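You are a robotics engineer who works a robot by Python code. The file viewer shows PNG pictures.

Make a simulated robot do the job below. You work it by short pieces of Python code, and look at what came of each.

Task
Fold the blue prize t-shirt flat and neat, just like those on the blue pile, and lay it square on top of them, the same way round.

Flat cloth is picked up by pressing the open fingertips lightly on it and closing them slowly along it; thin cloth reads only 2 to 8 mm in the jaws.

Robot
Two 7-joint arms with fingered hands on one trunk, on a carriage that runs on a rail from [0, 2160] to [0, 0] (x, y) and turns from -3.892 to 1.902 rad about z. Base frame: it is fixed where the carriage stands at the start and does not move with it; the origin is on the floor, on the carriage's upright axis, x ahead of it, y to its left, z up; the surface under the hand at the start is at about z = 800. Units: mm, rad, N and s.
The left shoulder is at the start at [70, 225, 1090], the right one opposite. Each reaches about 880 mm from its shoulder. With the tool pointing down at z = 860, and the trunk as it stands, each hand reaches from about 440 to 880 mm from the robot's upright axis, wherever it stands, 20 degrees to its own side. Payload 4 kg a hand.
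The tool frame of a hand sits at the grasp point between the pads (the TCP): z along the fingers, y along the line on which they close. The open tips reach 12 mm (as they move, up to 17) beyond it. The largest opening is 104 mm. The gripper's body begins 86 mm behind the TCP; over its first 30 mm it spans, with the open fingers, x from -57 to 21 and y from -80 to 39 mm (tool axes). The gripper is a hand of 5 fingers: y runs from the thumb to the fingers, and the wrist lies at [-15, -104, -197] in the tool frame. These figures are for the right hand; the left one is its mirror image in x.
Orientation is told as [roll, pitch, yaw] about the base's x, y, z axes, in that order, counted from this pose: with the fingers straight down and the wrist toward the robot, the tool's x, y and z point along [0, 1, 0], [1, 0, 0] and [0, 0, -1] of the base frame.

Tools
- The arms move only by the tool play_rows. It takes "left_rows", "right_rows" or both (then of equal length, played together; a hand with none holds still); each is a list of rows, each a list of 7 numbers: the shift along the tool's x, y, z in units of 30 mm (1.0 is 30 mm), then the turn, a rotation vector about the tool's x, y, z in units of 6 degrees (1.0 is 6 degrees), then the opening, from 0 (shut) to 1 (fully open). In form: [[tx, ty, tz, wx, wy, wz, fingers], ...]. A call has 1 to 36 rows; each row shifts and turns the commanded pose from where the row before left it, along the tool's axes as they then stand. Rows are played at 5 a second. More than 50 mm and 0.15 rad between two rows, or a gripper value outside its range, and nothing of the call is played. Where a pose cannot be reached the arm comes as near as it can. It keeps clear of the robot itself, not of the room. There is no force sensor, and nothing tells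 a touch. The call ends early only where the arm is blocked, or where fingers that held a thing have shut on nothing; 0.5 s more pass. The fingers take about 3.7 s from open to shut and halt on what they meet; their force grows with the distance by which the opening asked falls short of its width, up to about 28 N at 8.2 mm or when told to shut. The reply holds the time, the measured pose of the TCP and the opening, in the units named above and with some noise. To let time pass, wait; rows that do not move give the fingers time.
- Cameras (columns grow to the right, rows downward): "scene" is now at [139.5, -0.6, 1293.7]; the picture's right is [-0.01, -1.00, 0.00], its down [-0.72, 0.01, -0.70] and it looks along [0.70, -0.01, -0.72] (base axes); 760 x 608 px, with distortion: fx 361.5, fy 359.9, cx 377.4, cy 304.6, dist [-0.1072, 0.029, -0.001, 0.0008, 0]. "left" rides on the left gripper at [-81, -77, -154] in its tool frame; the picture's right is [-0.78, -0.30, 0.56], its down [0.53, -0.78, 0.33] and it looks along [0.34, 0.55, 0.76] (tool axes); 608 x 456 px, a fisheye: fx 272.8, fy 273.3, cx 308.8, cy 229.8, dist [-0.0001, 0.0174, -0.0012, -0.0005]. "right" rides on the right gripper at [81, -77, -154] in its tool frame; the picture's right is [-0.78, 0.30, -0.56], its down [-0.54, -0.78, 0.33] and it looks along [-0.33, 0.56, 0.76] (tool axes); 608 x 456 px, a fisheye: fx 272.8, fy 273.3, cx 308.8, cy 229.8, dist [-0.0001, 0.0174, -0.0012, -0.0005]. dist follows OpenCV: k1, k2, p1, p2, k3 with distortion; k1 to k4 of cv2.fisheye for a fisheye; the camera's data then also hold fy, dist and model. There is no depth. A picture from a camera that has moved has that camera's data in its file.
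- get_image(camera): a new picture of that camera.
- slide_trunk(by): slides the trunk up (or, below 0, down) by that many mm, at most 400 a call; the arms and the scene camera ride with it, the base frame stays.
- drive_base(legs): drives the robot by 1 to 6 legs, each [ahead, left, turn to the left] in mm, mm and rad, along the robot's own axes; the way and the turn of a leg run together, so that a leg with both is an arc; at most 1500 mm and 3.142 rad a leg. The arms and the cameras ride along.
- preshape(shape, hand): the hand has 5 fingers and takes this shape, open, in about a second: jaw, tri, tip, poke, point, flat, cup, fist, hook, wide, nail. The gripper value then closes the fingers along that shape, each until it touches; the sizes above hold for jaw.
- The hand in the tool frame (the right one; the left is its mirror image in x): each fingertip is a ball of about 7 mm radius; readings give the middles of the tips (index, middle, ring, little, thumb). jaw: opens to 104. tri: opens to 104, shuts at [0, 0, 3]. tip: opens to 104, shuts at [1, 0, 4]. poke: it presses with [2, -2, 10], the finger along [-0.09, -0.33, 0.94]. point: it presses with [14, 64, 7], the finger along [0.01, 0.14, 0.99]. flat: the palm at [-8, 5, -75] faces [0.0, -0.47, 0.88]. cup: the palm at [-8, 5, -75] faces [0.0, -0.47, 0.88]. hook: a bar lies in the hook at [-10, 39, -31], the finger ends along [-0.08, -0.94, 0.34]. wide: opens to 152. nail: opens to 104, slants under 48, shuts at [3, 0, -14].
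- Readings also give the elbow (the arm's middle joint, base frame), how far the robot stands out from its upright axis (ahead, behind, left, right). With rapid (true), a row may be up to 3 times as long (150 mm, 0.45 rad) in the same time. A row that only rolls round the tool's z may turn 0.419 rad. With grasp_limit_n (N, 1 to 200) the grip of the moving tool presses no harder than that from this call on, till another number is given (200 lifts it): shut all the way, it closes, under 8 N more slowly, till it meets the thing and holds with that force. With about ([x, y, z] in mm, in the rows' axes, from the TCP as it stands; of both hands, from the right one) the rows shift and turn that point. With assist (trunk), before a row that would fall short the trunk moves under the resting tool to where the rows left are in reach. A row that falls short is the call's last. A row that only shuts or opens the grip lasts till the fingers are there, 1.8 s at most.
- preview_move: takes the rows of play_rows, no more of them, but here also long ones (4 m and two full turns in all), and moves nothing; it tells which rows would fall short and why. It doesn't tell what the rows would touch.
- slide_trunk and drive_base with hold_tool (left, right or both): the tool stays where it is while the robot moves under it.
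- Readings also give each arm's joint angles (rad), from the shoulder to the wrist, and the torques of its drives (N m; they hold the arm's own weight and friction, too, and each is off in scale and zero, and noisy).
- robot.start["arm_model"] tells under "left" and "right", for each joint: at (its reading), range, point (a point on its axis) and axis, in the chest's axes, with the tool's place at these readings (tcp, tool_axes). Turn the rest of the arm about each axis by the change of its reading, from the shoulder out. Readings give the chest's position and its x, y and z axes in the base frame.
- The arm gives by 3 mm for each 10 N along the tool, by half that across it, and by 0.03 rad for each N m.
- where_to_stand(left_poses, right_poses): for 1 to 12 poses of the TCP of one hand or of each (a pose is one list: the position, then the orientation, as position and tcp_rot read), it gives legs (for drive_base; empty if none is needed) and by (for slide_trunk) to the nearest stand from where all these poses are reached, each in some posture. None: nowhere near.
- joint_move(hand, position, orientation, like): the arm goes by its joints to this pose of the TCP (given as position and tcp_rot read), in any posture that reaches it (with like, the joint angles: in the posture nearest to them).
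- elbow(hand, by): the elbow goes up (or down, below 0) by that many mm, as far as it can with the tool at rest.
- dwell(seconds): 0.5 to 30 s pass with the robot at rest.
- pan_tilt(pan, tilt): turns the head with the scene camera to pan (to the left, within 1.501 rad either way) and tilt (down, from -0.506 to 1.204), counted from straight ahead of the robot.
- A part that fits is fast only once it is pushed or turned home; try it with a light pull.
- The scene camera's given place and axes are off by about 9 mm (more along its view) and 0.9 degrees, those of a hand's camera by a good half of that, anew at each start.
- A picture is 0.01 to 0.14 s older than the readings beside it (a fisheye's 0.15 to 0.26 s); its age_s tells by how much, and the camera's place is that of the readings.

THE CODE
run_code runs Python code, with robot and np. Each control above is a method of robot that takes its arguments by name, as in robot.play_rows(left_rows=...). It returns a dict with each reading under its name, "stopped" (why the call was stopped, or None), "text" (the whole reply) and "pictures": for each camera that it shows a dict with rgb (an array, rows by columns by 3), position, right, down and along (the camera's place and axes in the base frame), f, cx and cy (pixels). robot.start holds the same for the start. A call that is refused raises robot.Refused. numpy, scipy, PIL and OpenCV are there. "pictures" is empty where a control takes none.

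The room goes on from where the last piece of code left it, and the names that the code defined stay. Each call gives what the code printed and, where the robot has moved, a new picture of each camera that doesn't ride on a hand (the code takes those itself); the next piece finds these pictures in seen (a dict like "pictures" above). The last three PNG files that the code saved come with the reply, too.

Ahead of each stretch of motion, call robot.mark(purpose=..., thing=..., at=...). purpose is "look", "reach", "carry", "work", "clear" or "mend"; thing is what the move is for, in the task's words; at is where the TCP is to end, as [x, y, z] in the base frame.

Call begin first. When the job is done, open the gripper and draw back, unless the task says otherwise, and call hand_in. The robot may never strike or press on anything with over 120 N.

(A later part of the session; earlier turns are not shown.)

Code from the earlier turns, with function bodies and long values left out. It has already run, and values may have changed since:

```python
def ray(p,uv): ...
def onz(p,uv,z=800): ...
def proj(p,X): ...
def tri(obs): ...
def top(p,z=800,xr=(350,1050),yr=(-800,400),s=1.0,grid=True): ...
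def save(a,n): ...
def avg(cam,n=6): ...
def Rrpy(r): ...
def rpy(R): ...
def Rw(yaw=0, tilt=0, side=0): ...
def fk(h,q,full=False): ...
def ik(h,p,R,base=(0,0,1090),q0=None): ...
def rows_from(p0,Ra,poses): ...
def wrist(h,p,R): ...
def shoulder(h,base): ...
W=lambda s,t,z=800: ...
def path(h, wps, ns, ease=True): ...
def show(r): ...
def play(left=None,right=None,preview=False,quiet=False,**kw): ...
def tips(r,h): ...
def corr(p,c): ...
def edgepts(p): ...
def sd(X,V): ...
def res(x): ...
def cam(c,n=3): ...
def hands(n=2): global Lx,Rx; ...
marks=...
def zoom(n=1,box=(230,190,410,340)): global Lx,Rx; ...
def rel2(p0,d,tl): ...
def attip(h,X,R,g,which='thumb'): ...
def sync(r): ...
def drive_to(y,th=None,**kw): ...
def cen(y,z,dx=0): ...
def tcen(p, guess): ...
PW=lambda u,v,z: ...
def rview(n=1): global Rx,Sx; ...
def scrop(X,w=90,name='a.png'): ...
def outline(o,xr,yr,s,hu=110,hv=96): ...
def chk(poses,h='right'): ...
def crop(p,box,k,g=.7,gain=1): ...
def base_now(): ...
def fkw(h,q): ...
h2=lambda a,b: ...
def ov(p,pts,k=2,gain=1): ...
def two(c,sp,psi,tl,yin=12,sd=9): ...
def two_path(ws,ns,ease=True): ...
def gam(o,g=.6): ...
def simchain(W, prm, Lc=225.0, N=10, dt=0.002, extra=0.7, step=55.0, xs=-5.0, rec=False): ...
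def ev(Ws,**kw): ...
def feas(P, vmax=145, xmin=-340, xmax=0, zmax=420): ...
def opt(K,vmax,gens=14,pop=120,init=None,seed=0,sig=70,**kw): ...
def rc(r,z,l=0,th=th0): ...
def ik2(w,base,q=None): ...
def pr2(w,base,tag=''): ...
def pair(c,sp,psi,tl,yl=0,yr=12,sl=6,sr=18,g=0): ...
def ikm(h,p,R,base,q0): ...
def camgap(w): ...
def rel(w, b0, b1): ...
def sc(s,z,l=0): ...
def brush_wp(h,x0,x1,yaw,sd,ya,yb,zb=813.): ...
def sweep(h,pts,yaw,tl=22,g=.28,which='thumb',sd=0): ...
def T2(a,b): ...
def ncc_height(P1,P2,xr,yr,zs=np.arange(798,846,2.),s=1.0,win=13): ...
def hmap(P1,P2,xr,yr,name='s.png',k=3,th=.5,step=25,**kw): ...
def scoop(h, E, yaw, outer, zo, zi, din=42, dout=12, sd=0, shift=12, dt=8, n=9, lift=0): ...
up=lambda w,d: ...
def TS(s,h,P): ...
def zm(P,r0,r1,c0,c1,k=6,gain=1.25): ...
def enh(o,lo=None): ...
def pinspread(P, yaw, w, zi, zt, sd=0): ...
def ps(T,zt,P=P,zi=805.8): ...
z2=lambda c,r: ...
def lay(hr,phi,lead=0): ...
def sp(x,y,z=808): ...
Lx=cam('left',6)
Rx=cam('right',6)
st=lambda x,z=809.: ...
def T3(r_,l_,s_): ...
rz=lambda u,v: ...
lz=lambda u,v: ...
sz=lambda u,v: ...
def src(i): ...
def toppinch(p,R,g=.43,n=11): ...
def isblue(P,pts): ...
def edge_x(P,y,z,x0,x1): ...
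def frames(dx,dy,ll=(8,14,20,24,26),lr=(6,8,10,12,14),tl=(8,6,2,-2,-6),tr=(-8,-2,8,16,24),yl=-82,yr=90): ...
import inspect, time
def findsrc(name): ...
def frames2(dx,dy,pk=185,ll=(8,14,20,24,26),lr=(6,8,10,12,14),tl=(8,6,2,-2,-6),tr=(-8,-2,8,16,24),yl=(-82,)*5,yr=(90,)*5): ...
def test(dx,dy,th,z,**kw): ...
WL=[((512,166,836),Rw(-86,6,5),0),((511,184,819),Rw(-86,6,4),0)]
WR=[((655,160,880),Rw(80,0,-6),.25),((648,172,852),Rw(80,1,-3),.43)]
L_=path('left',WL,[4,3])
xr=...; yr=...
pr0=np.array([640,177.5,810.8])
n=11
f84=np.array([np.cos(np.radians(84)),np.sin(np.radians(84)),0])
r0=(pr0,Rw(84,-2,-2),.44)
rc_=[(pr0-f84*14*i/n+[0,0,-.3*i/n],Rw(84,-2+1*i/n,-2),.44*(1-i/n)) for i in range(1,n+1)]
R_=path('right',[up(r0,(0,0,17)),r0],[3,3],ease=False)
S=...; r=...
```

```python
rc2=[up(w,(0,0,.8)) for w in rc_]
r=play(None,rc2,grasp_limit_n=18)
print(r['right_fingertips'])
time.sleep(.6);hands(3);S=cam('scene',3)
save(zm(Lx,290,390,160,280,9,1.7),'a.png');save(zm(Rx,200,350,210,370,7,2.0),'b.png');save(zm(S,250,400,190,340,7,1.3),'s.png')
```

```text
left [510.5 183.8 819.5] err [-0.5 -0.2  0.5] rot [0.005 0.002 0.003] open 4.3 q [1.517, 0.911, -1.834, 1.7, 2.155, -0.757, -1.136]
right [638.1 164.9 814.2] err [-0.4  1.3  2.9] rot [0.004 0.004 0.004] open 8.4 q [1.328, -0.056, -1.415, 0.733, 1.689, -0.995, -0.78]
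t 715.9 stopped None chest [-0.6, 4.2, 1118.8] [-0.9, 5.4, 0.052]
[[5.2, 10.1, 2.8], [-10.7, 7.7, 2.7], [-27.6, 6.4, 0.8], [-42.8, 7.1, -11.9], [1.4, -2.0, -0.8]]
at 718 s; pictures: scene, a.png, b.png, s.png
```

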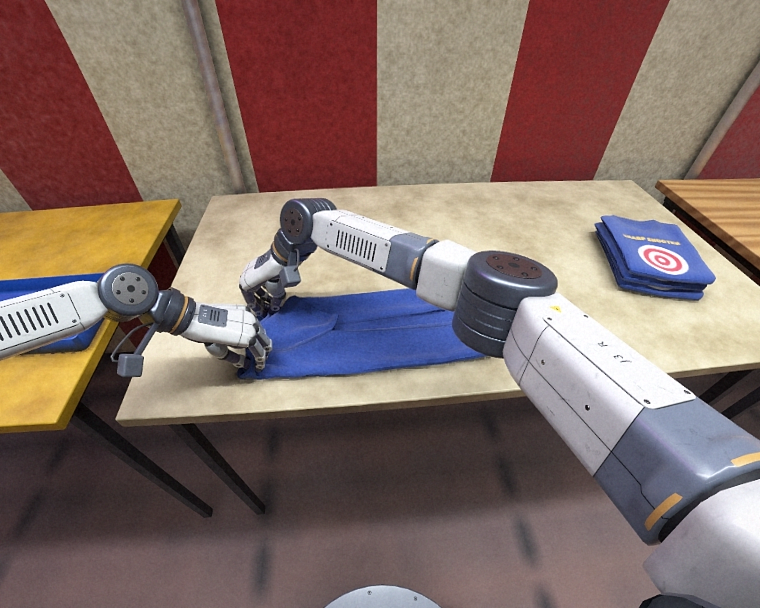

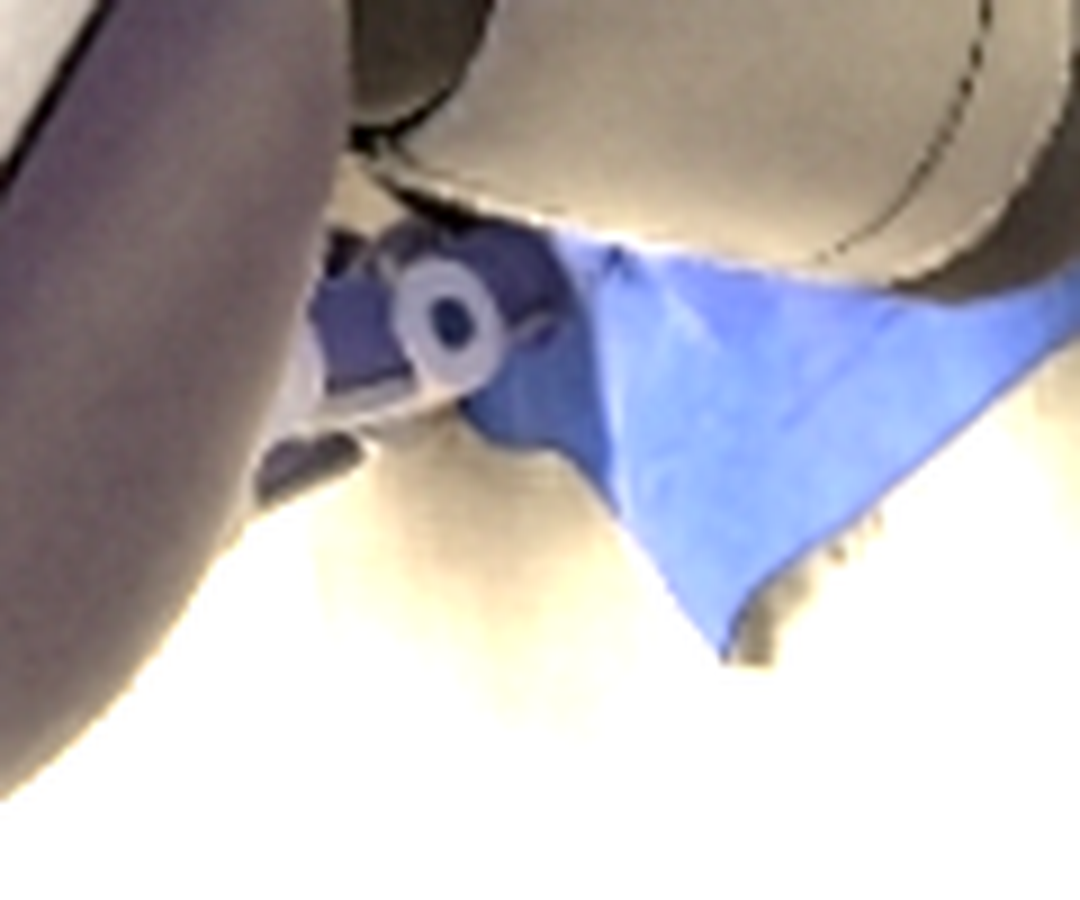

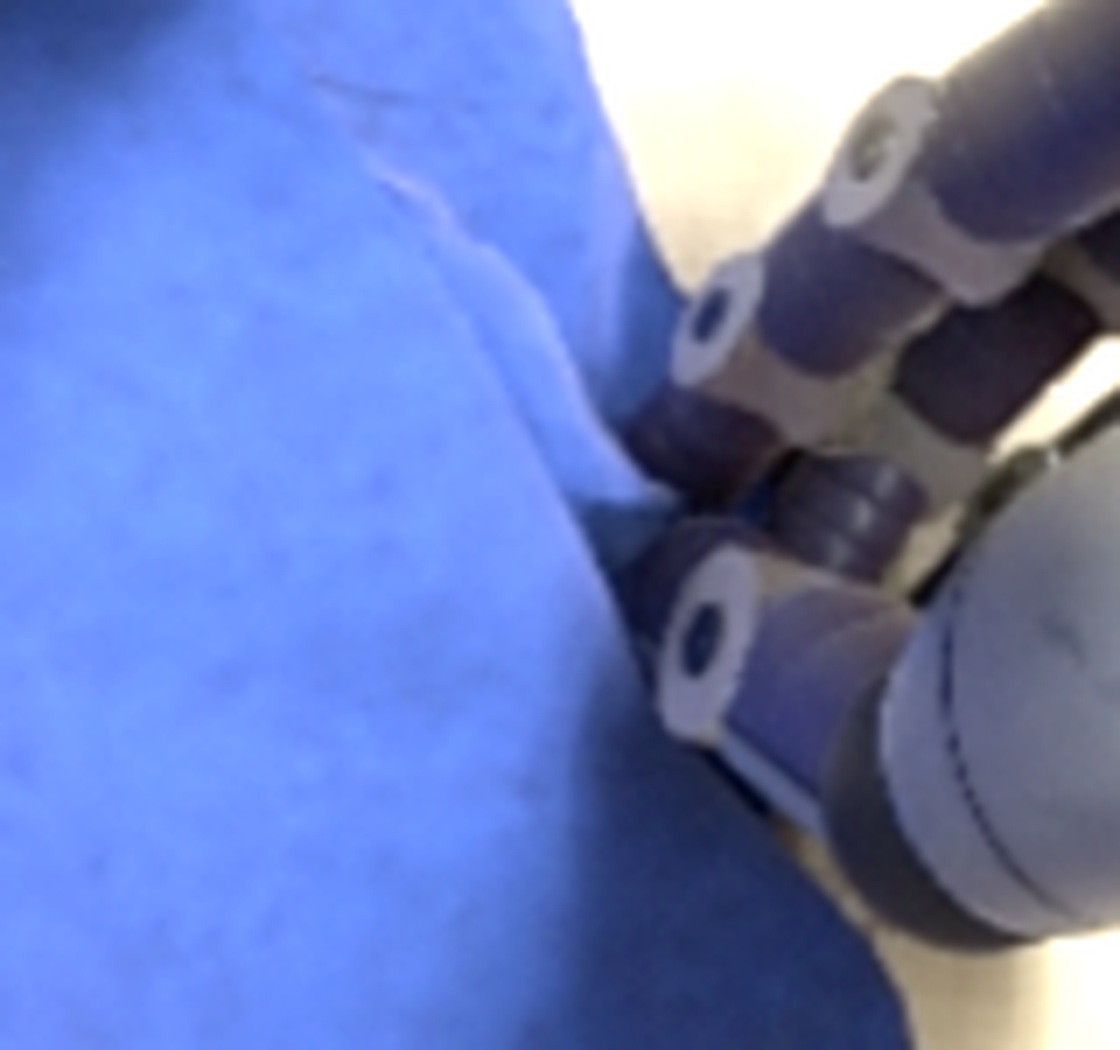

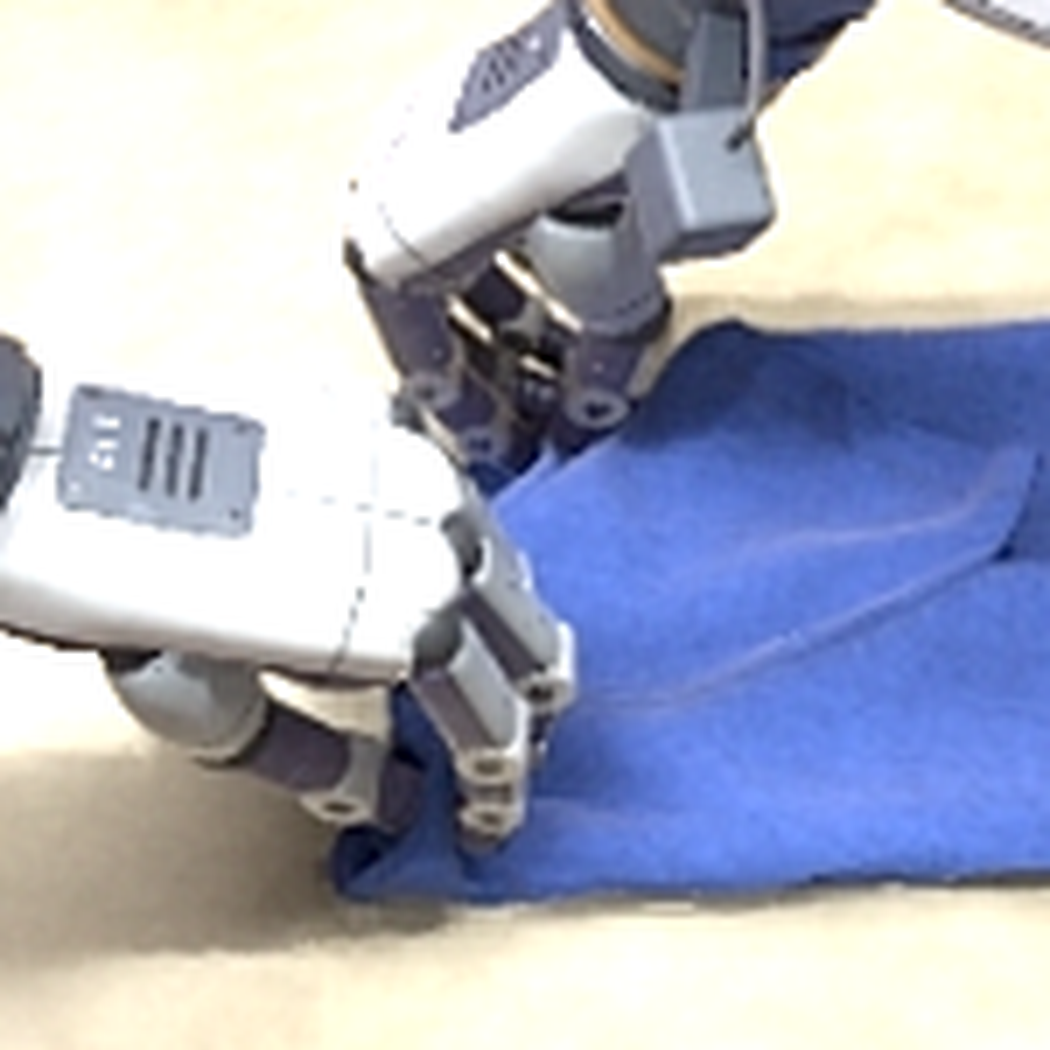

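```python
WL=[((511,172,838),Rw(-86,7,5),0),((513,128,878),Rw(-86,9,9),0)]
WR=[((640,163,826),Rw(84,-1,-3),0),((646,131,854),Rw(84,2,-5),0)]
L_=path('left',WL,[3,4]);R_=path('right',WR,[3,4])
r=play(L_,R_,preview=True)
if 'every row' in r['text']:
    robot.mark(purpose='work',thing='blue prize t-shirt (fold the collar half over the hem half)',at=[545,-200,835])
    r=play(L_,R_,grasp_limit_n=18)
    print(r['left_fingertips'],r['right_fingertips'])
    time.sleep(.6);hands(4);S=cam('scene',3)
    save(zm(S,220,400,190,430,5,1.3),'s.png')
```

```text
left_rows 7 max mm 20.3 max rad 0.023
right_rows 7 max mm 15.9 max rad 0.019
every row is in reach
left [512.8 127.8 877.7] err [-0.2 -0.2 -0.3] rot [-0.     0.002 -0.   ] open 4.3 q [1.621, 0.871, -1.829, 1.826, 2.073, -0.651, -0.949]
right [645.  131.  854.1] err [-1.   0.   0.1] rot [-0.002  0.003  0.002] open 0.9 q [1.356, 0.108, -1.386, 0.963, 1.658, -0.983, -0.712]
t 720.2 stopped None chest [-0.0, 4.3, 1119.5] [-0.9, 5.5, 0.052]
[[-7.7, 10.5, 4.3], [9.7, 8.8, 4.2], [28.5, 3.9, 1.1], [42.2, 6.3, -11.4], [-1.6, -2.7, -0.3]] [[7.4, 9.7, 4.9], [-10.1, 2.5, 2.0], [-28.2, 2.0, 0.6], [-42.0, 4.5, -12.7], [1.1, -1.6, -0.1]]
at 721 s; pictures: scene, a.png, b.png, s.png
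```

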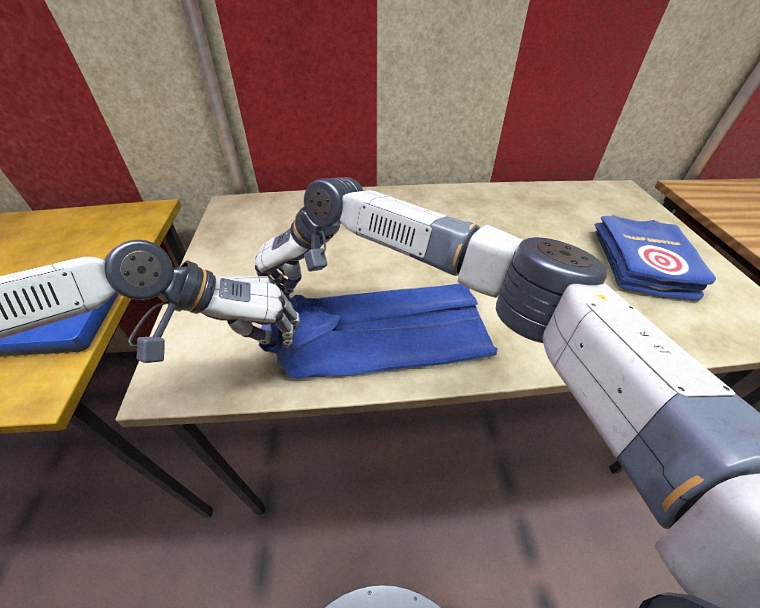

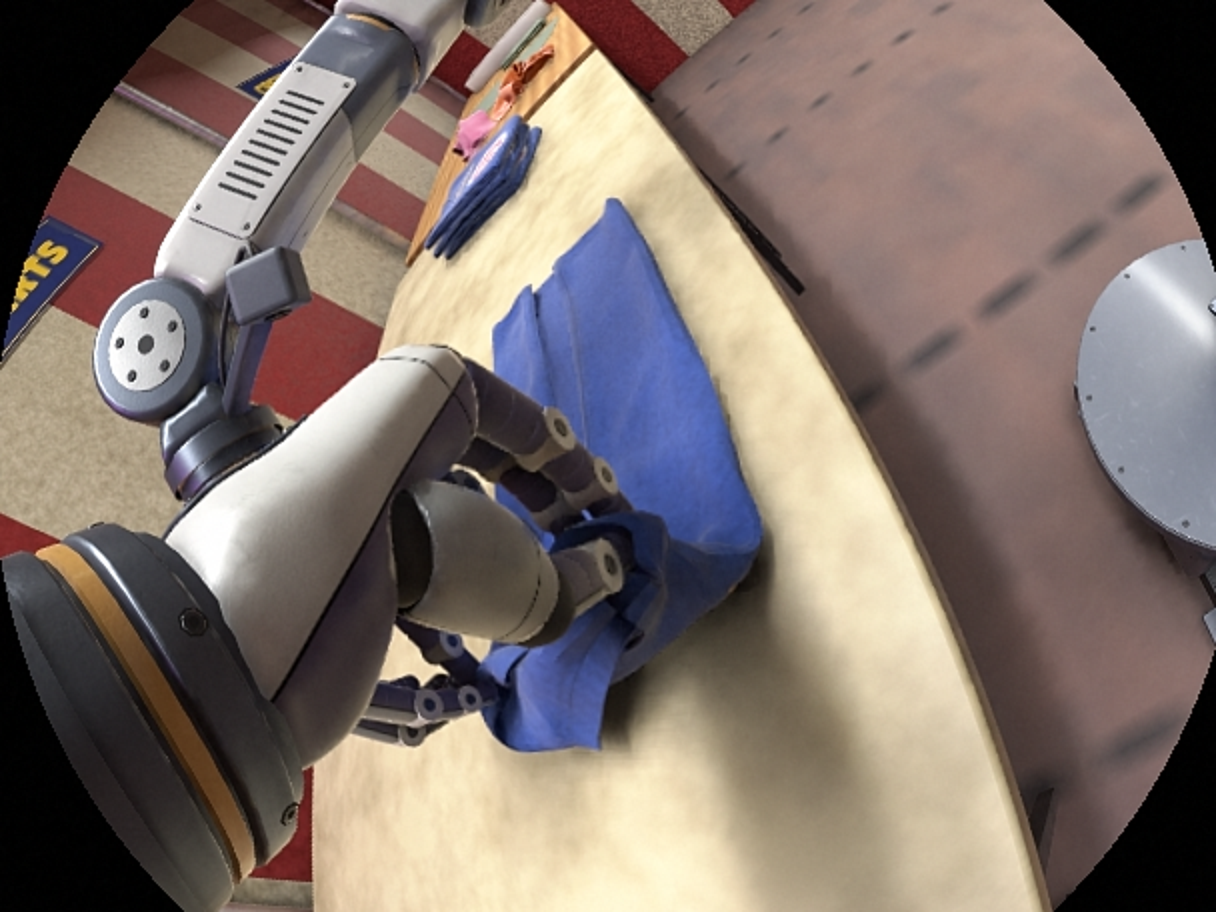

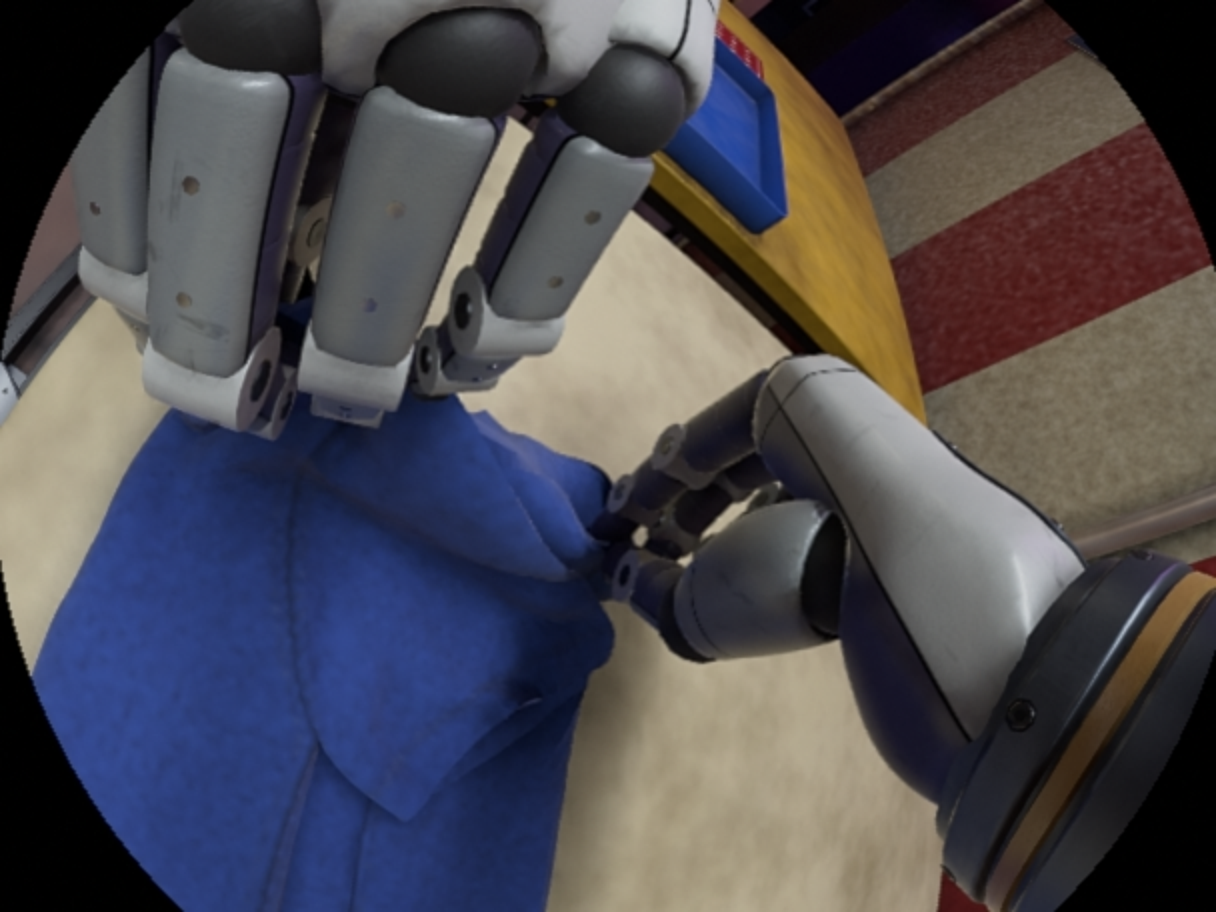

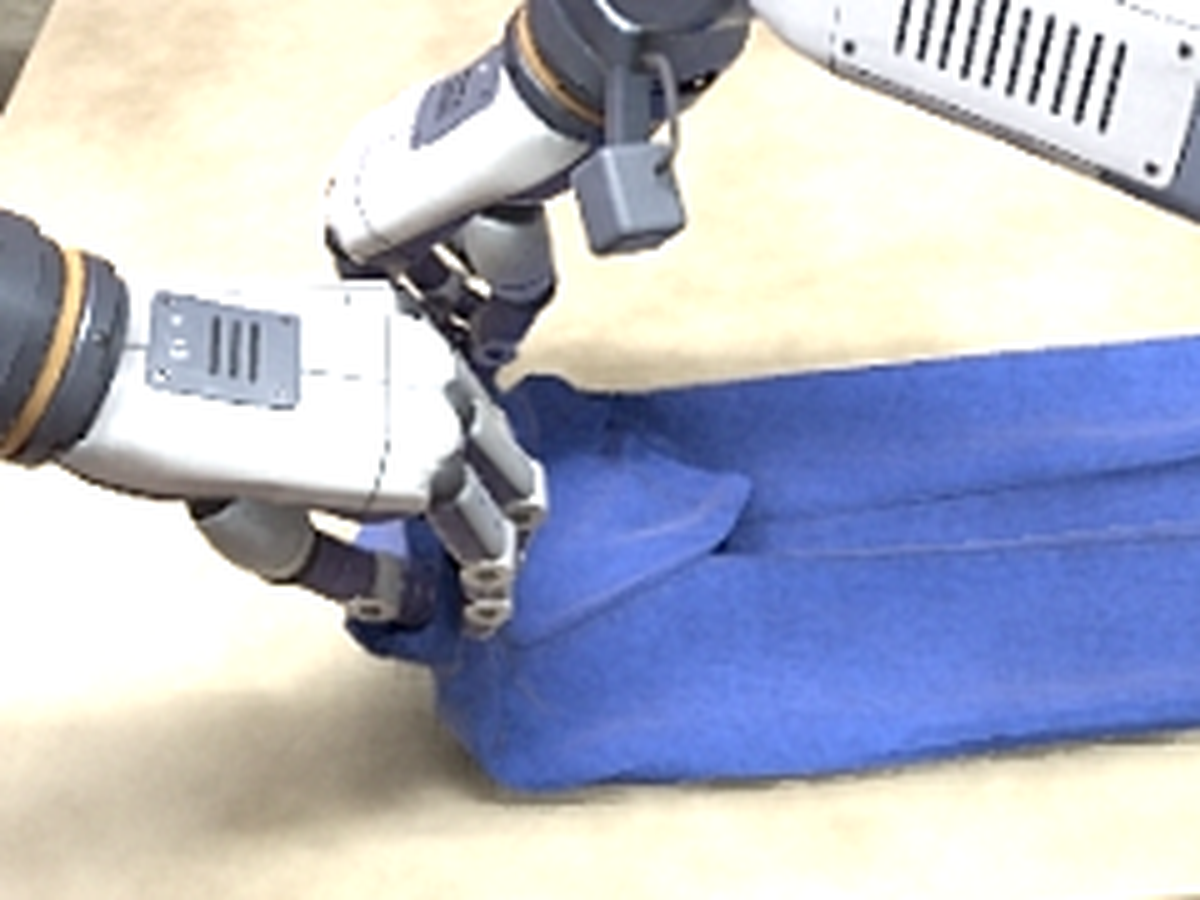

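```python
hands(8)
save(zm(Lx,290,400,190,350,8,1.7),'a.png');save(zm(Rx,195,335,220,360,8,2.1),'b.png')
```

```text
at 721 s; pictures: a.png, b.png
```

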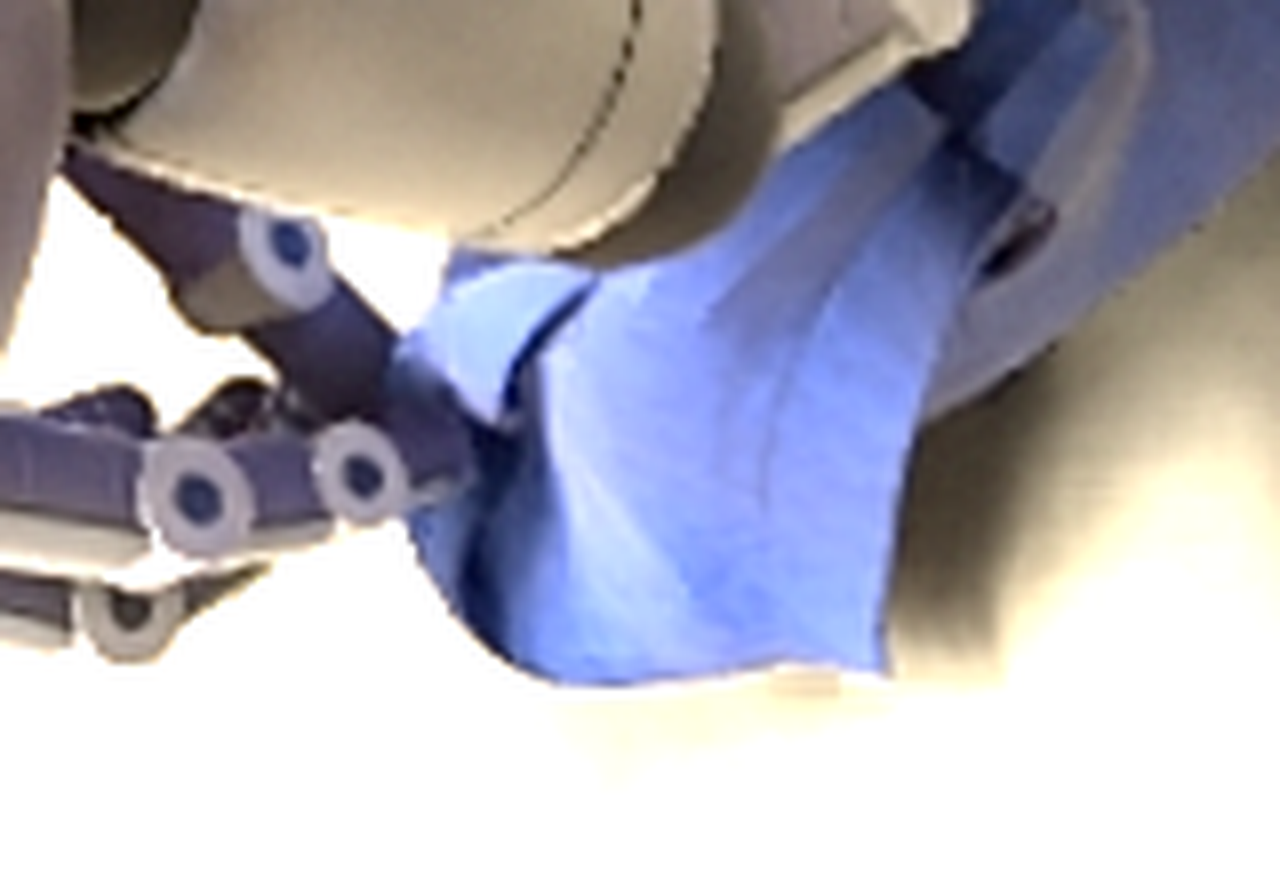

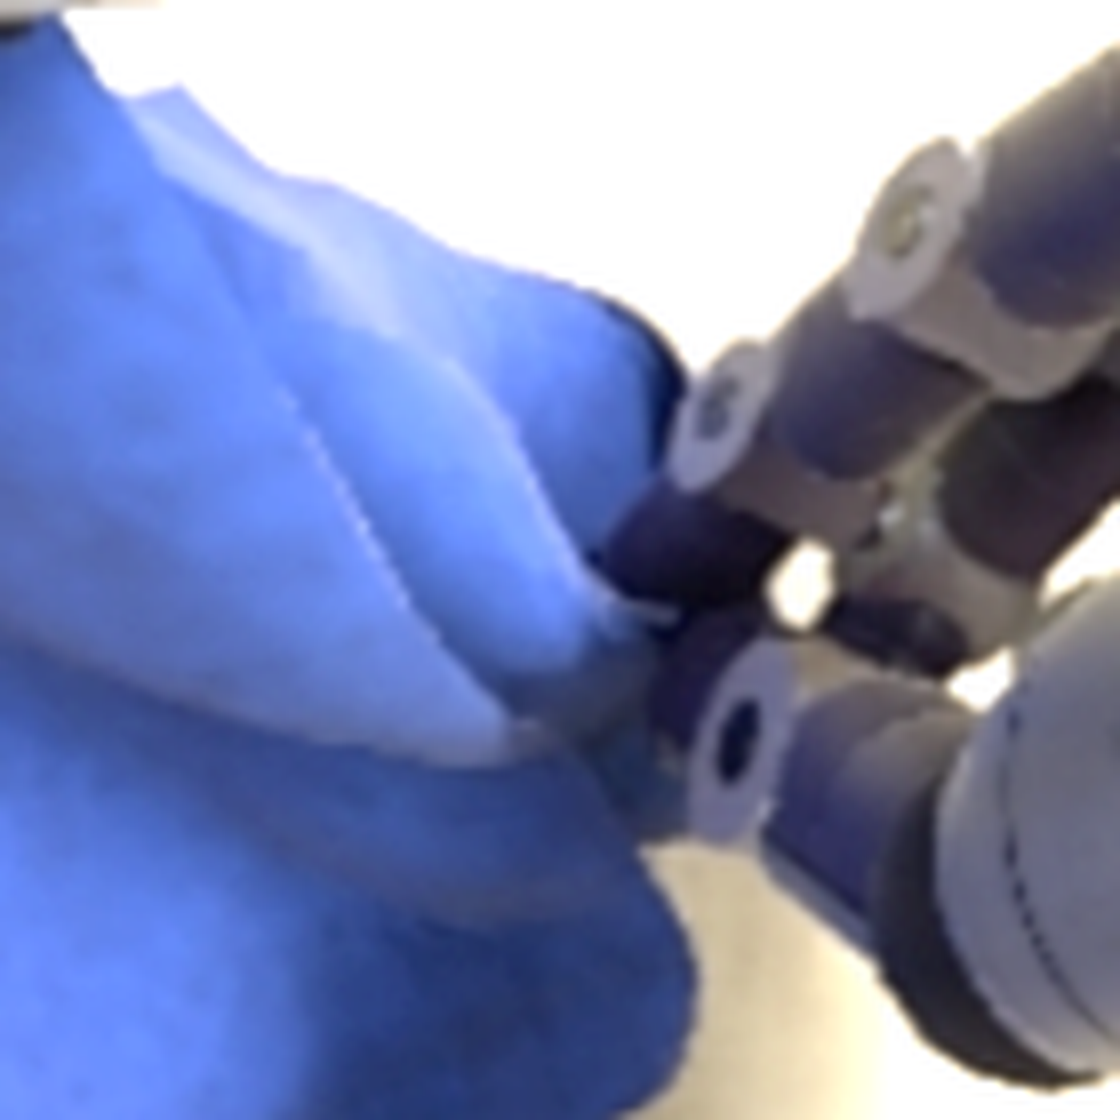

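```python
WL=[((510,170,838),Rw(-86,7,6),0),((507,184,820),Rw(-86,6,5),0)]
WR=[((643,160,829),Rw(84,0,-3),0),((642,168,817),Rw(84,0,-2),0)]
L_=path('left',WL,[3,3]);R_=path('right',WR,[3,3])
R_+=[(np.array([642+1.0*s,168+13*s,817+.5*s]),Rw(84,0,-2),.44*s) for s in np.linspace(0,1,8)[1:]]
L_+=[L_[-1]]*7
r=play(L_,R_,preview=True)
if 'every row' in r['text']:
    robot.mark(purpose='mend',thing='blue prize t-shirt (weak pinch at the far collar corner)',at=[643,181,817])
    r=play(L_,R_,grasp_limit_n=18)
    print(r['left_fingertips'],tips(r,'right').round(1))
    time.sleep(.6);hands(4);S=cam('scene',3)
    xr=(450,720);yr=(30,270);tp=np.vstack([tips(r,'left'),tips(r,'right')])
    save(np.hstack([marks(np.clip(top(P,z=808,xr=xr,yr=yr,s=2.6)*g_,0,255).astype(np.uint8),tp,xr,yr,2.6) for P,g_ in [(Lx,1.2),(Rx,1.6),(S,1.2)]]),'s.png')
    save(zm(Lx,290,390,160,280,9,1.7),'a.png');save(zm(Rx,190,350,200,370,7,2.0),'b.png')
```

```text
left_rows 13 max mm 26.2 max rad 0.026
right_rows 13 max mm 17.5 max rad 0.02
every row is in reach
left [506.9 183.9 820.1] err [-0.1 -0.1  0.1] rot [-0.    -0.004  0.002] open 4.3 q [1.524, 0.93, -1.845, 1.735, 2.14, -0.73, -1.133]
right [642.7 180.9 817. ] err [-0.3 -0.1 -0.5] rot [ 0.002 -0.     0.002] open 38.6 q [1.323, -0.115, -1.368, 0.648, 1.669, -1.002, -0.815]
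t 724.3 stopped None chest [-0.1, 4.1, 1117.9] [-0.9, 5.4, 0.052]
[[-7.7, 10.5, 4.3], [9.7, 8.8, 4.2], [28.5, 3.9, 1.1], [42.2, 6.3, -11.4], [-1.6, -2.7, -0.3]] [[639.3 202.8 813.6]
 [656.5 204.4 814.2]
 [673.  202.4 818.5]
 [687.4 202.8 831.6]
 [639.9 159.4 816.8]]
at 725 s; pictures: scene, s.png, a.png, b.png
```

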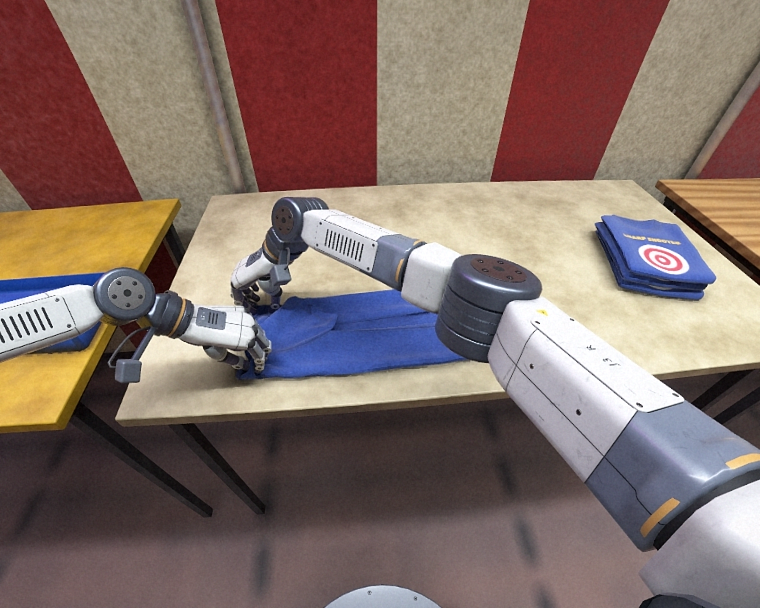

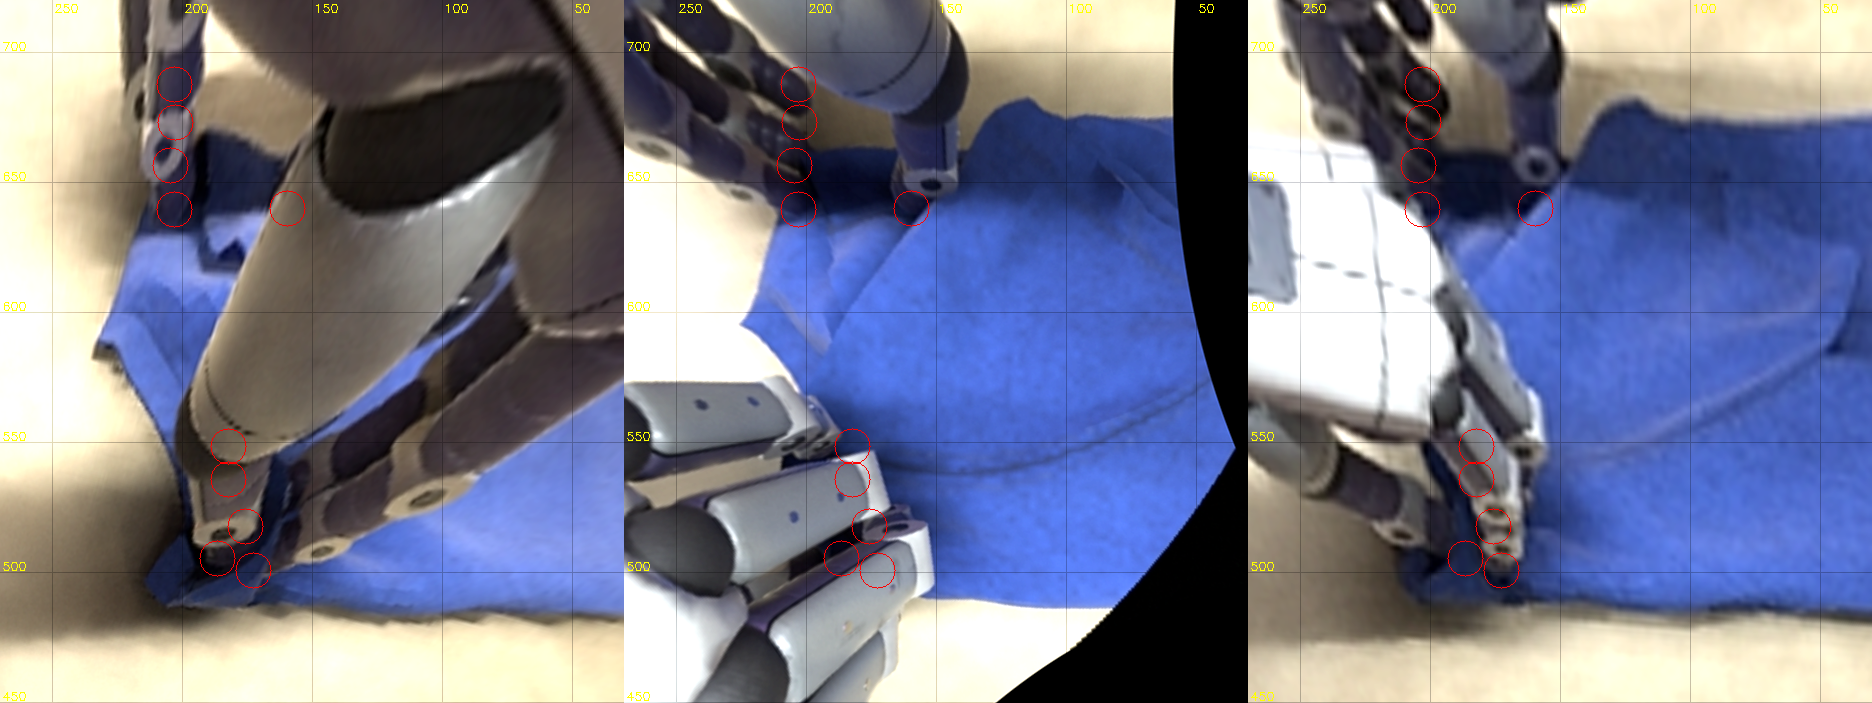

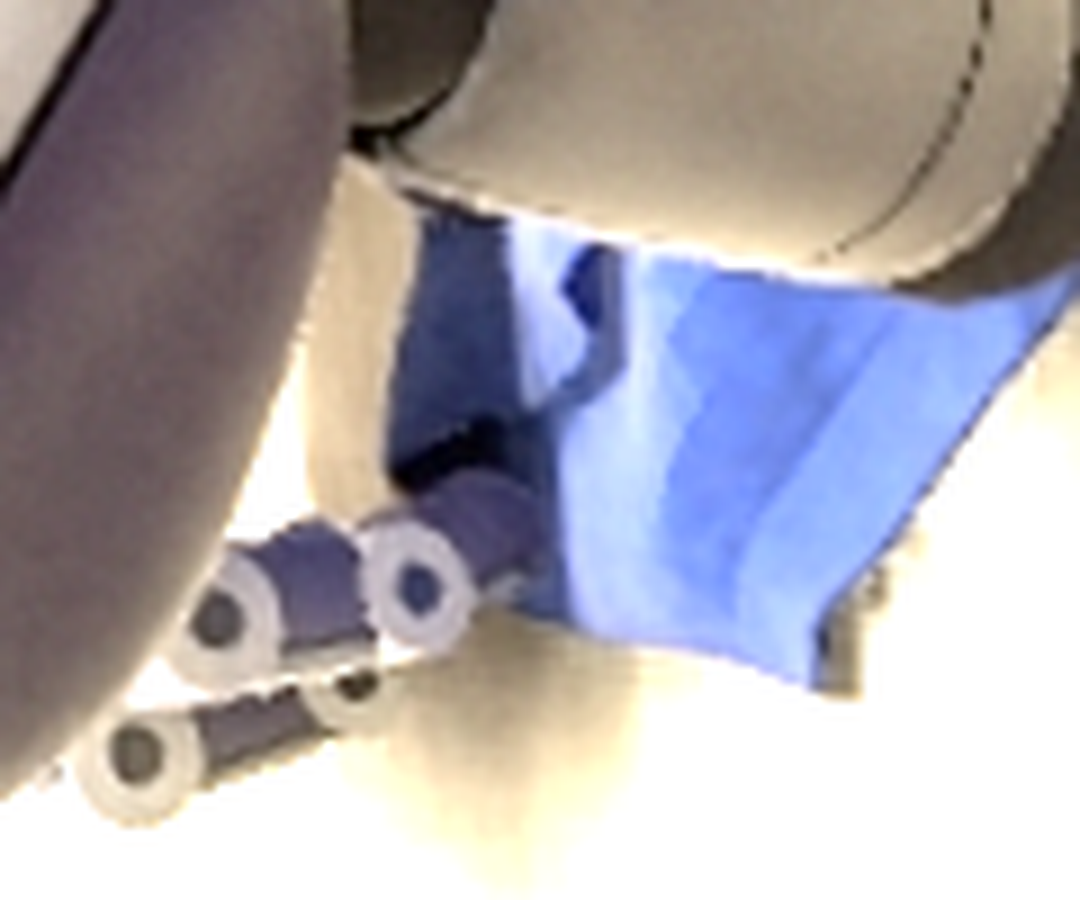

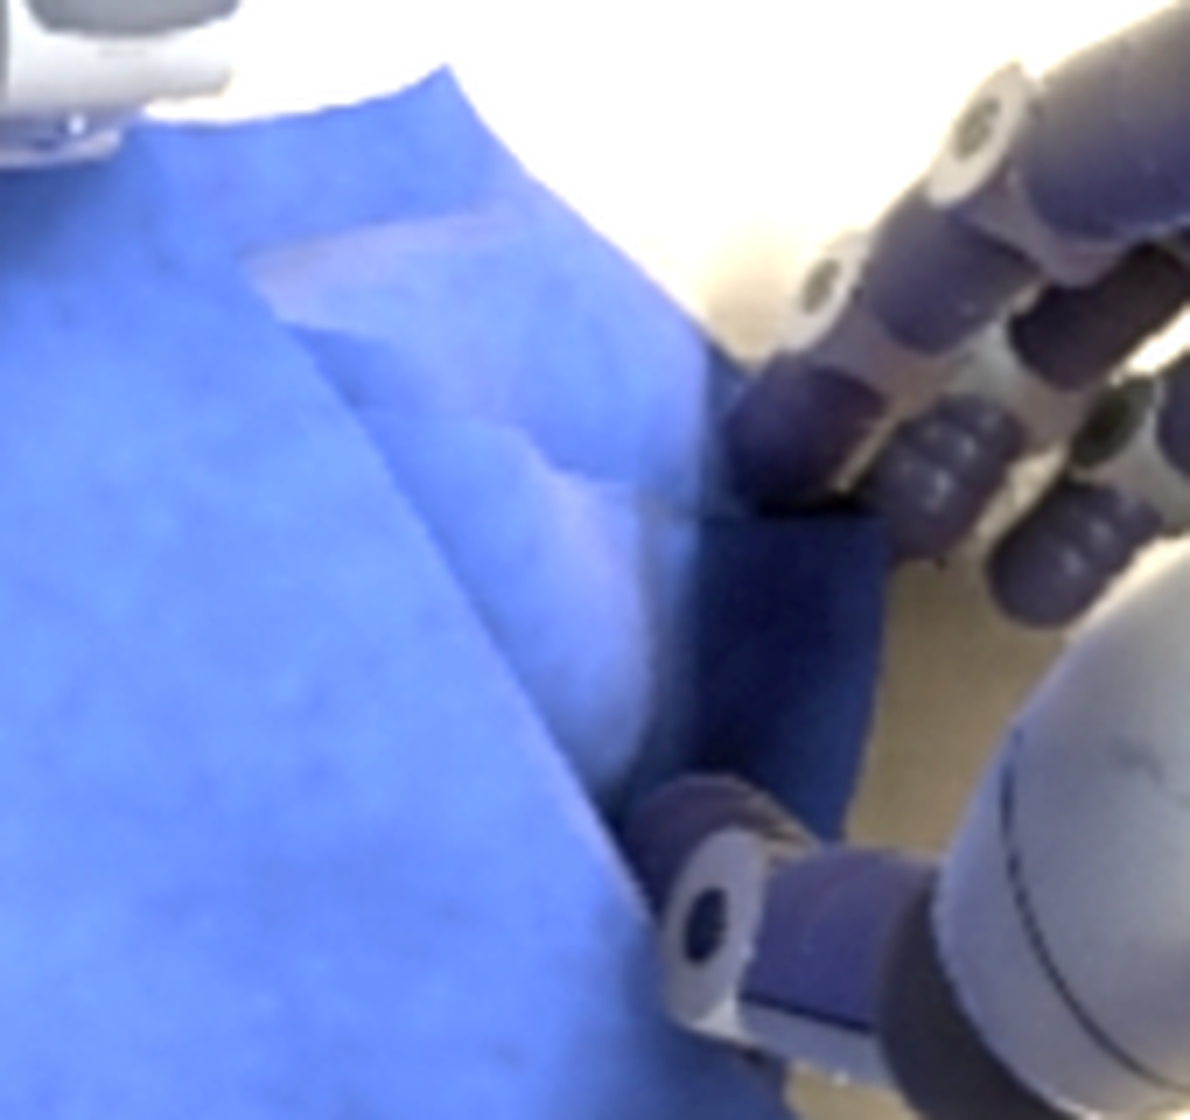

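```python
pr0=np.array([643,175,811.0]);n=11
r0=(pr0,Rw(84,-.7,-2),.44)
rc_=[(pr0-f84*12*i/n+[0,0,-.5*i/n],Rw(84,-.7+3.5*i/n,-2),.44*(1-i/n)) for i in range(1,n+1)];rc_.append(rc_[-1])
R_=path('right',[(pr0+[0,0,7],r0[1],.44),r0],[2,2],ease=False)
r=play(None,R_+rc_,preview=True)
if 'every row' in r['text']:
    robot.mark(purpose='mend',thing='blue prize t-shirt (pinch the far collar corner again)',at=[float(v) for v in rc_[-1][0]])
    r=play(None,R_+rc_,grasp_limit_n=18)
    print(r['right_fingertips'])
    time.sleep(.6);hands(3);S=cam('scene',3)
    save(zm(Lx,290,390,160,280,9,1.7),'a.png');save(zm(Rx,190,350,200,370,7,2.0),'b.png');save(zm(S,250,400,190,340,7,1.3),'s.png')
```

```text
right_rows 16 max mm 4.8 max rad 0.006
every row is in reach
left [506.6 183.9 820.3] err [-0.4 -0.1  0.3] rot [-0.    -0.004  0.002] open 4.3 q [1.522, 0.93, -1.845, 1.733, 2.14, -0.728, -1.133]
right [641.1 163.5 812.5] err [-0.6  0.4  2. ] rot [ 0.002 -0.002  0.004] open 9.6 q [1.318, -0.016, -1.429, 0.771, 1.751, -0.934, -0.817]
t 728.3 stopped None chest [-0.4, 4.0, 1118.8] [-0.9, 5.4, 0.052]
[[6.7, 11.5, 3.4], [-11.2, 11.9, 2.3], [-26.6, 6.8, -0.9], [-42.9, 10.3, -11.7], [0.9, -1.1, -1.6]]
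at 728 s; pictures: scene, a.png, b.png, s.png
```

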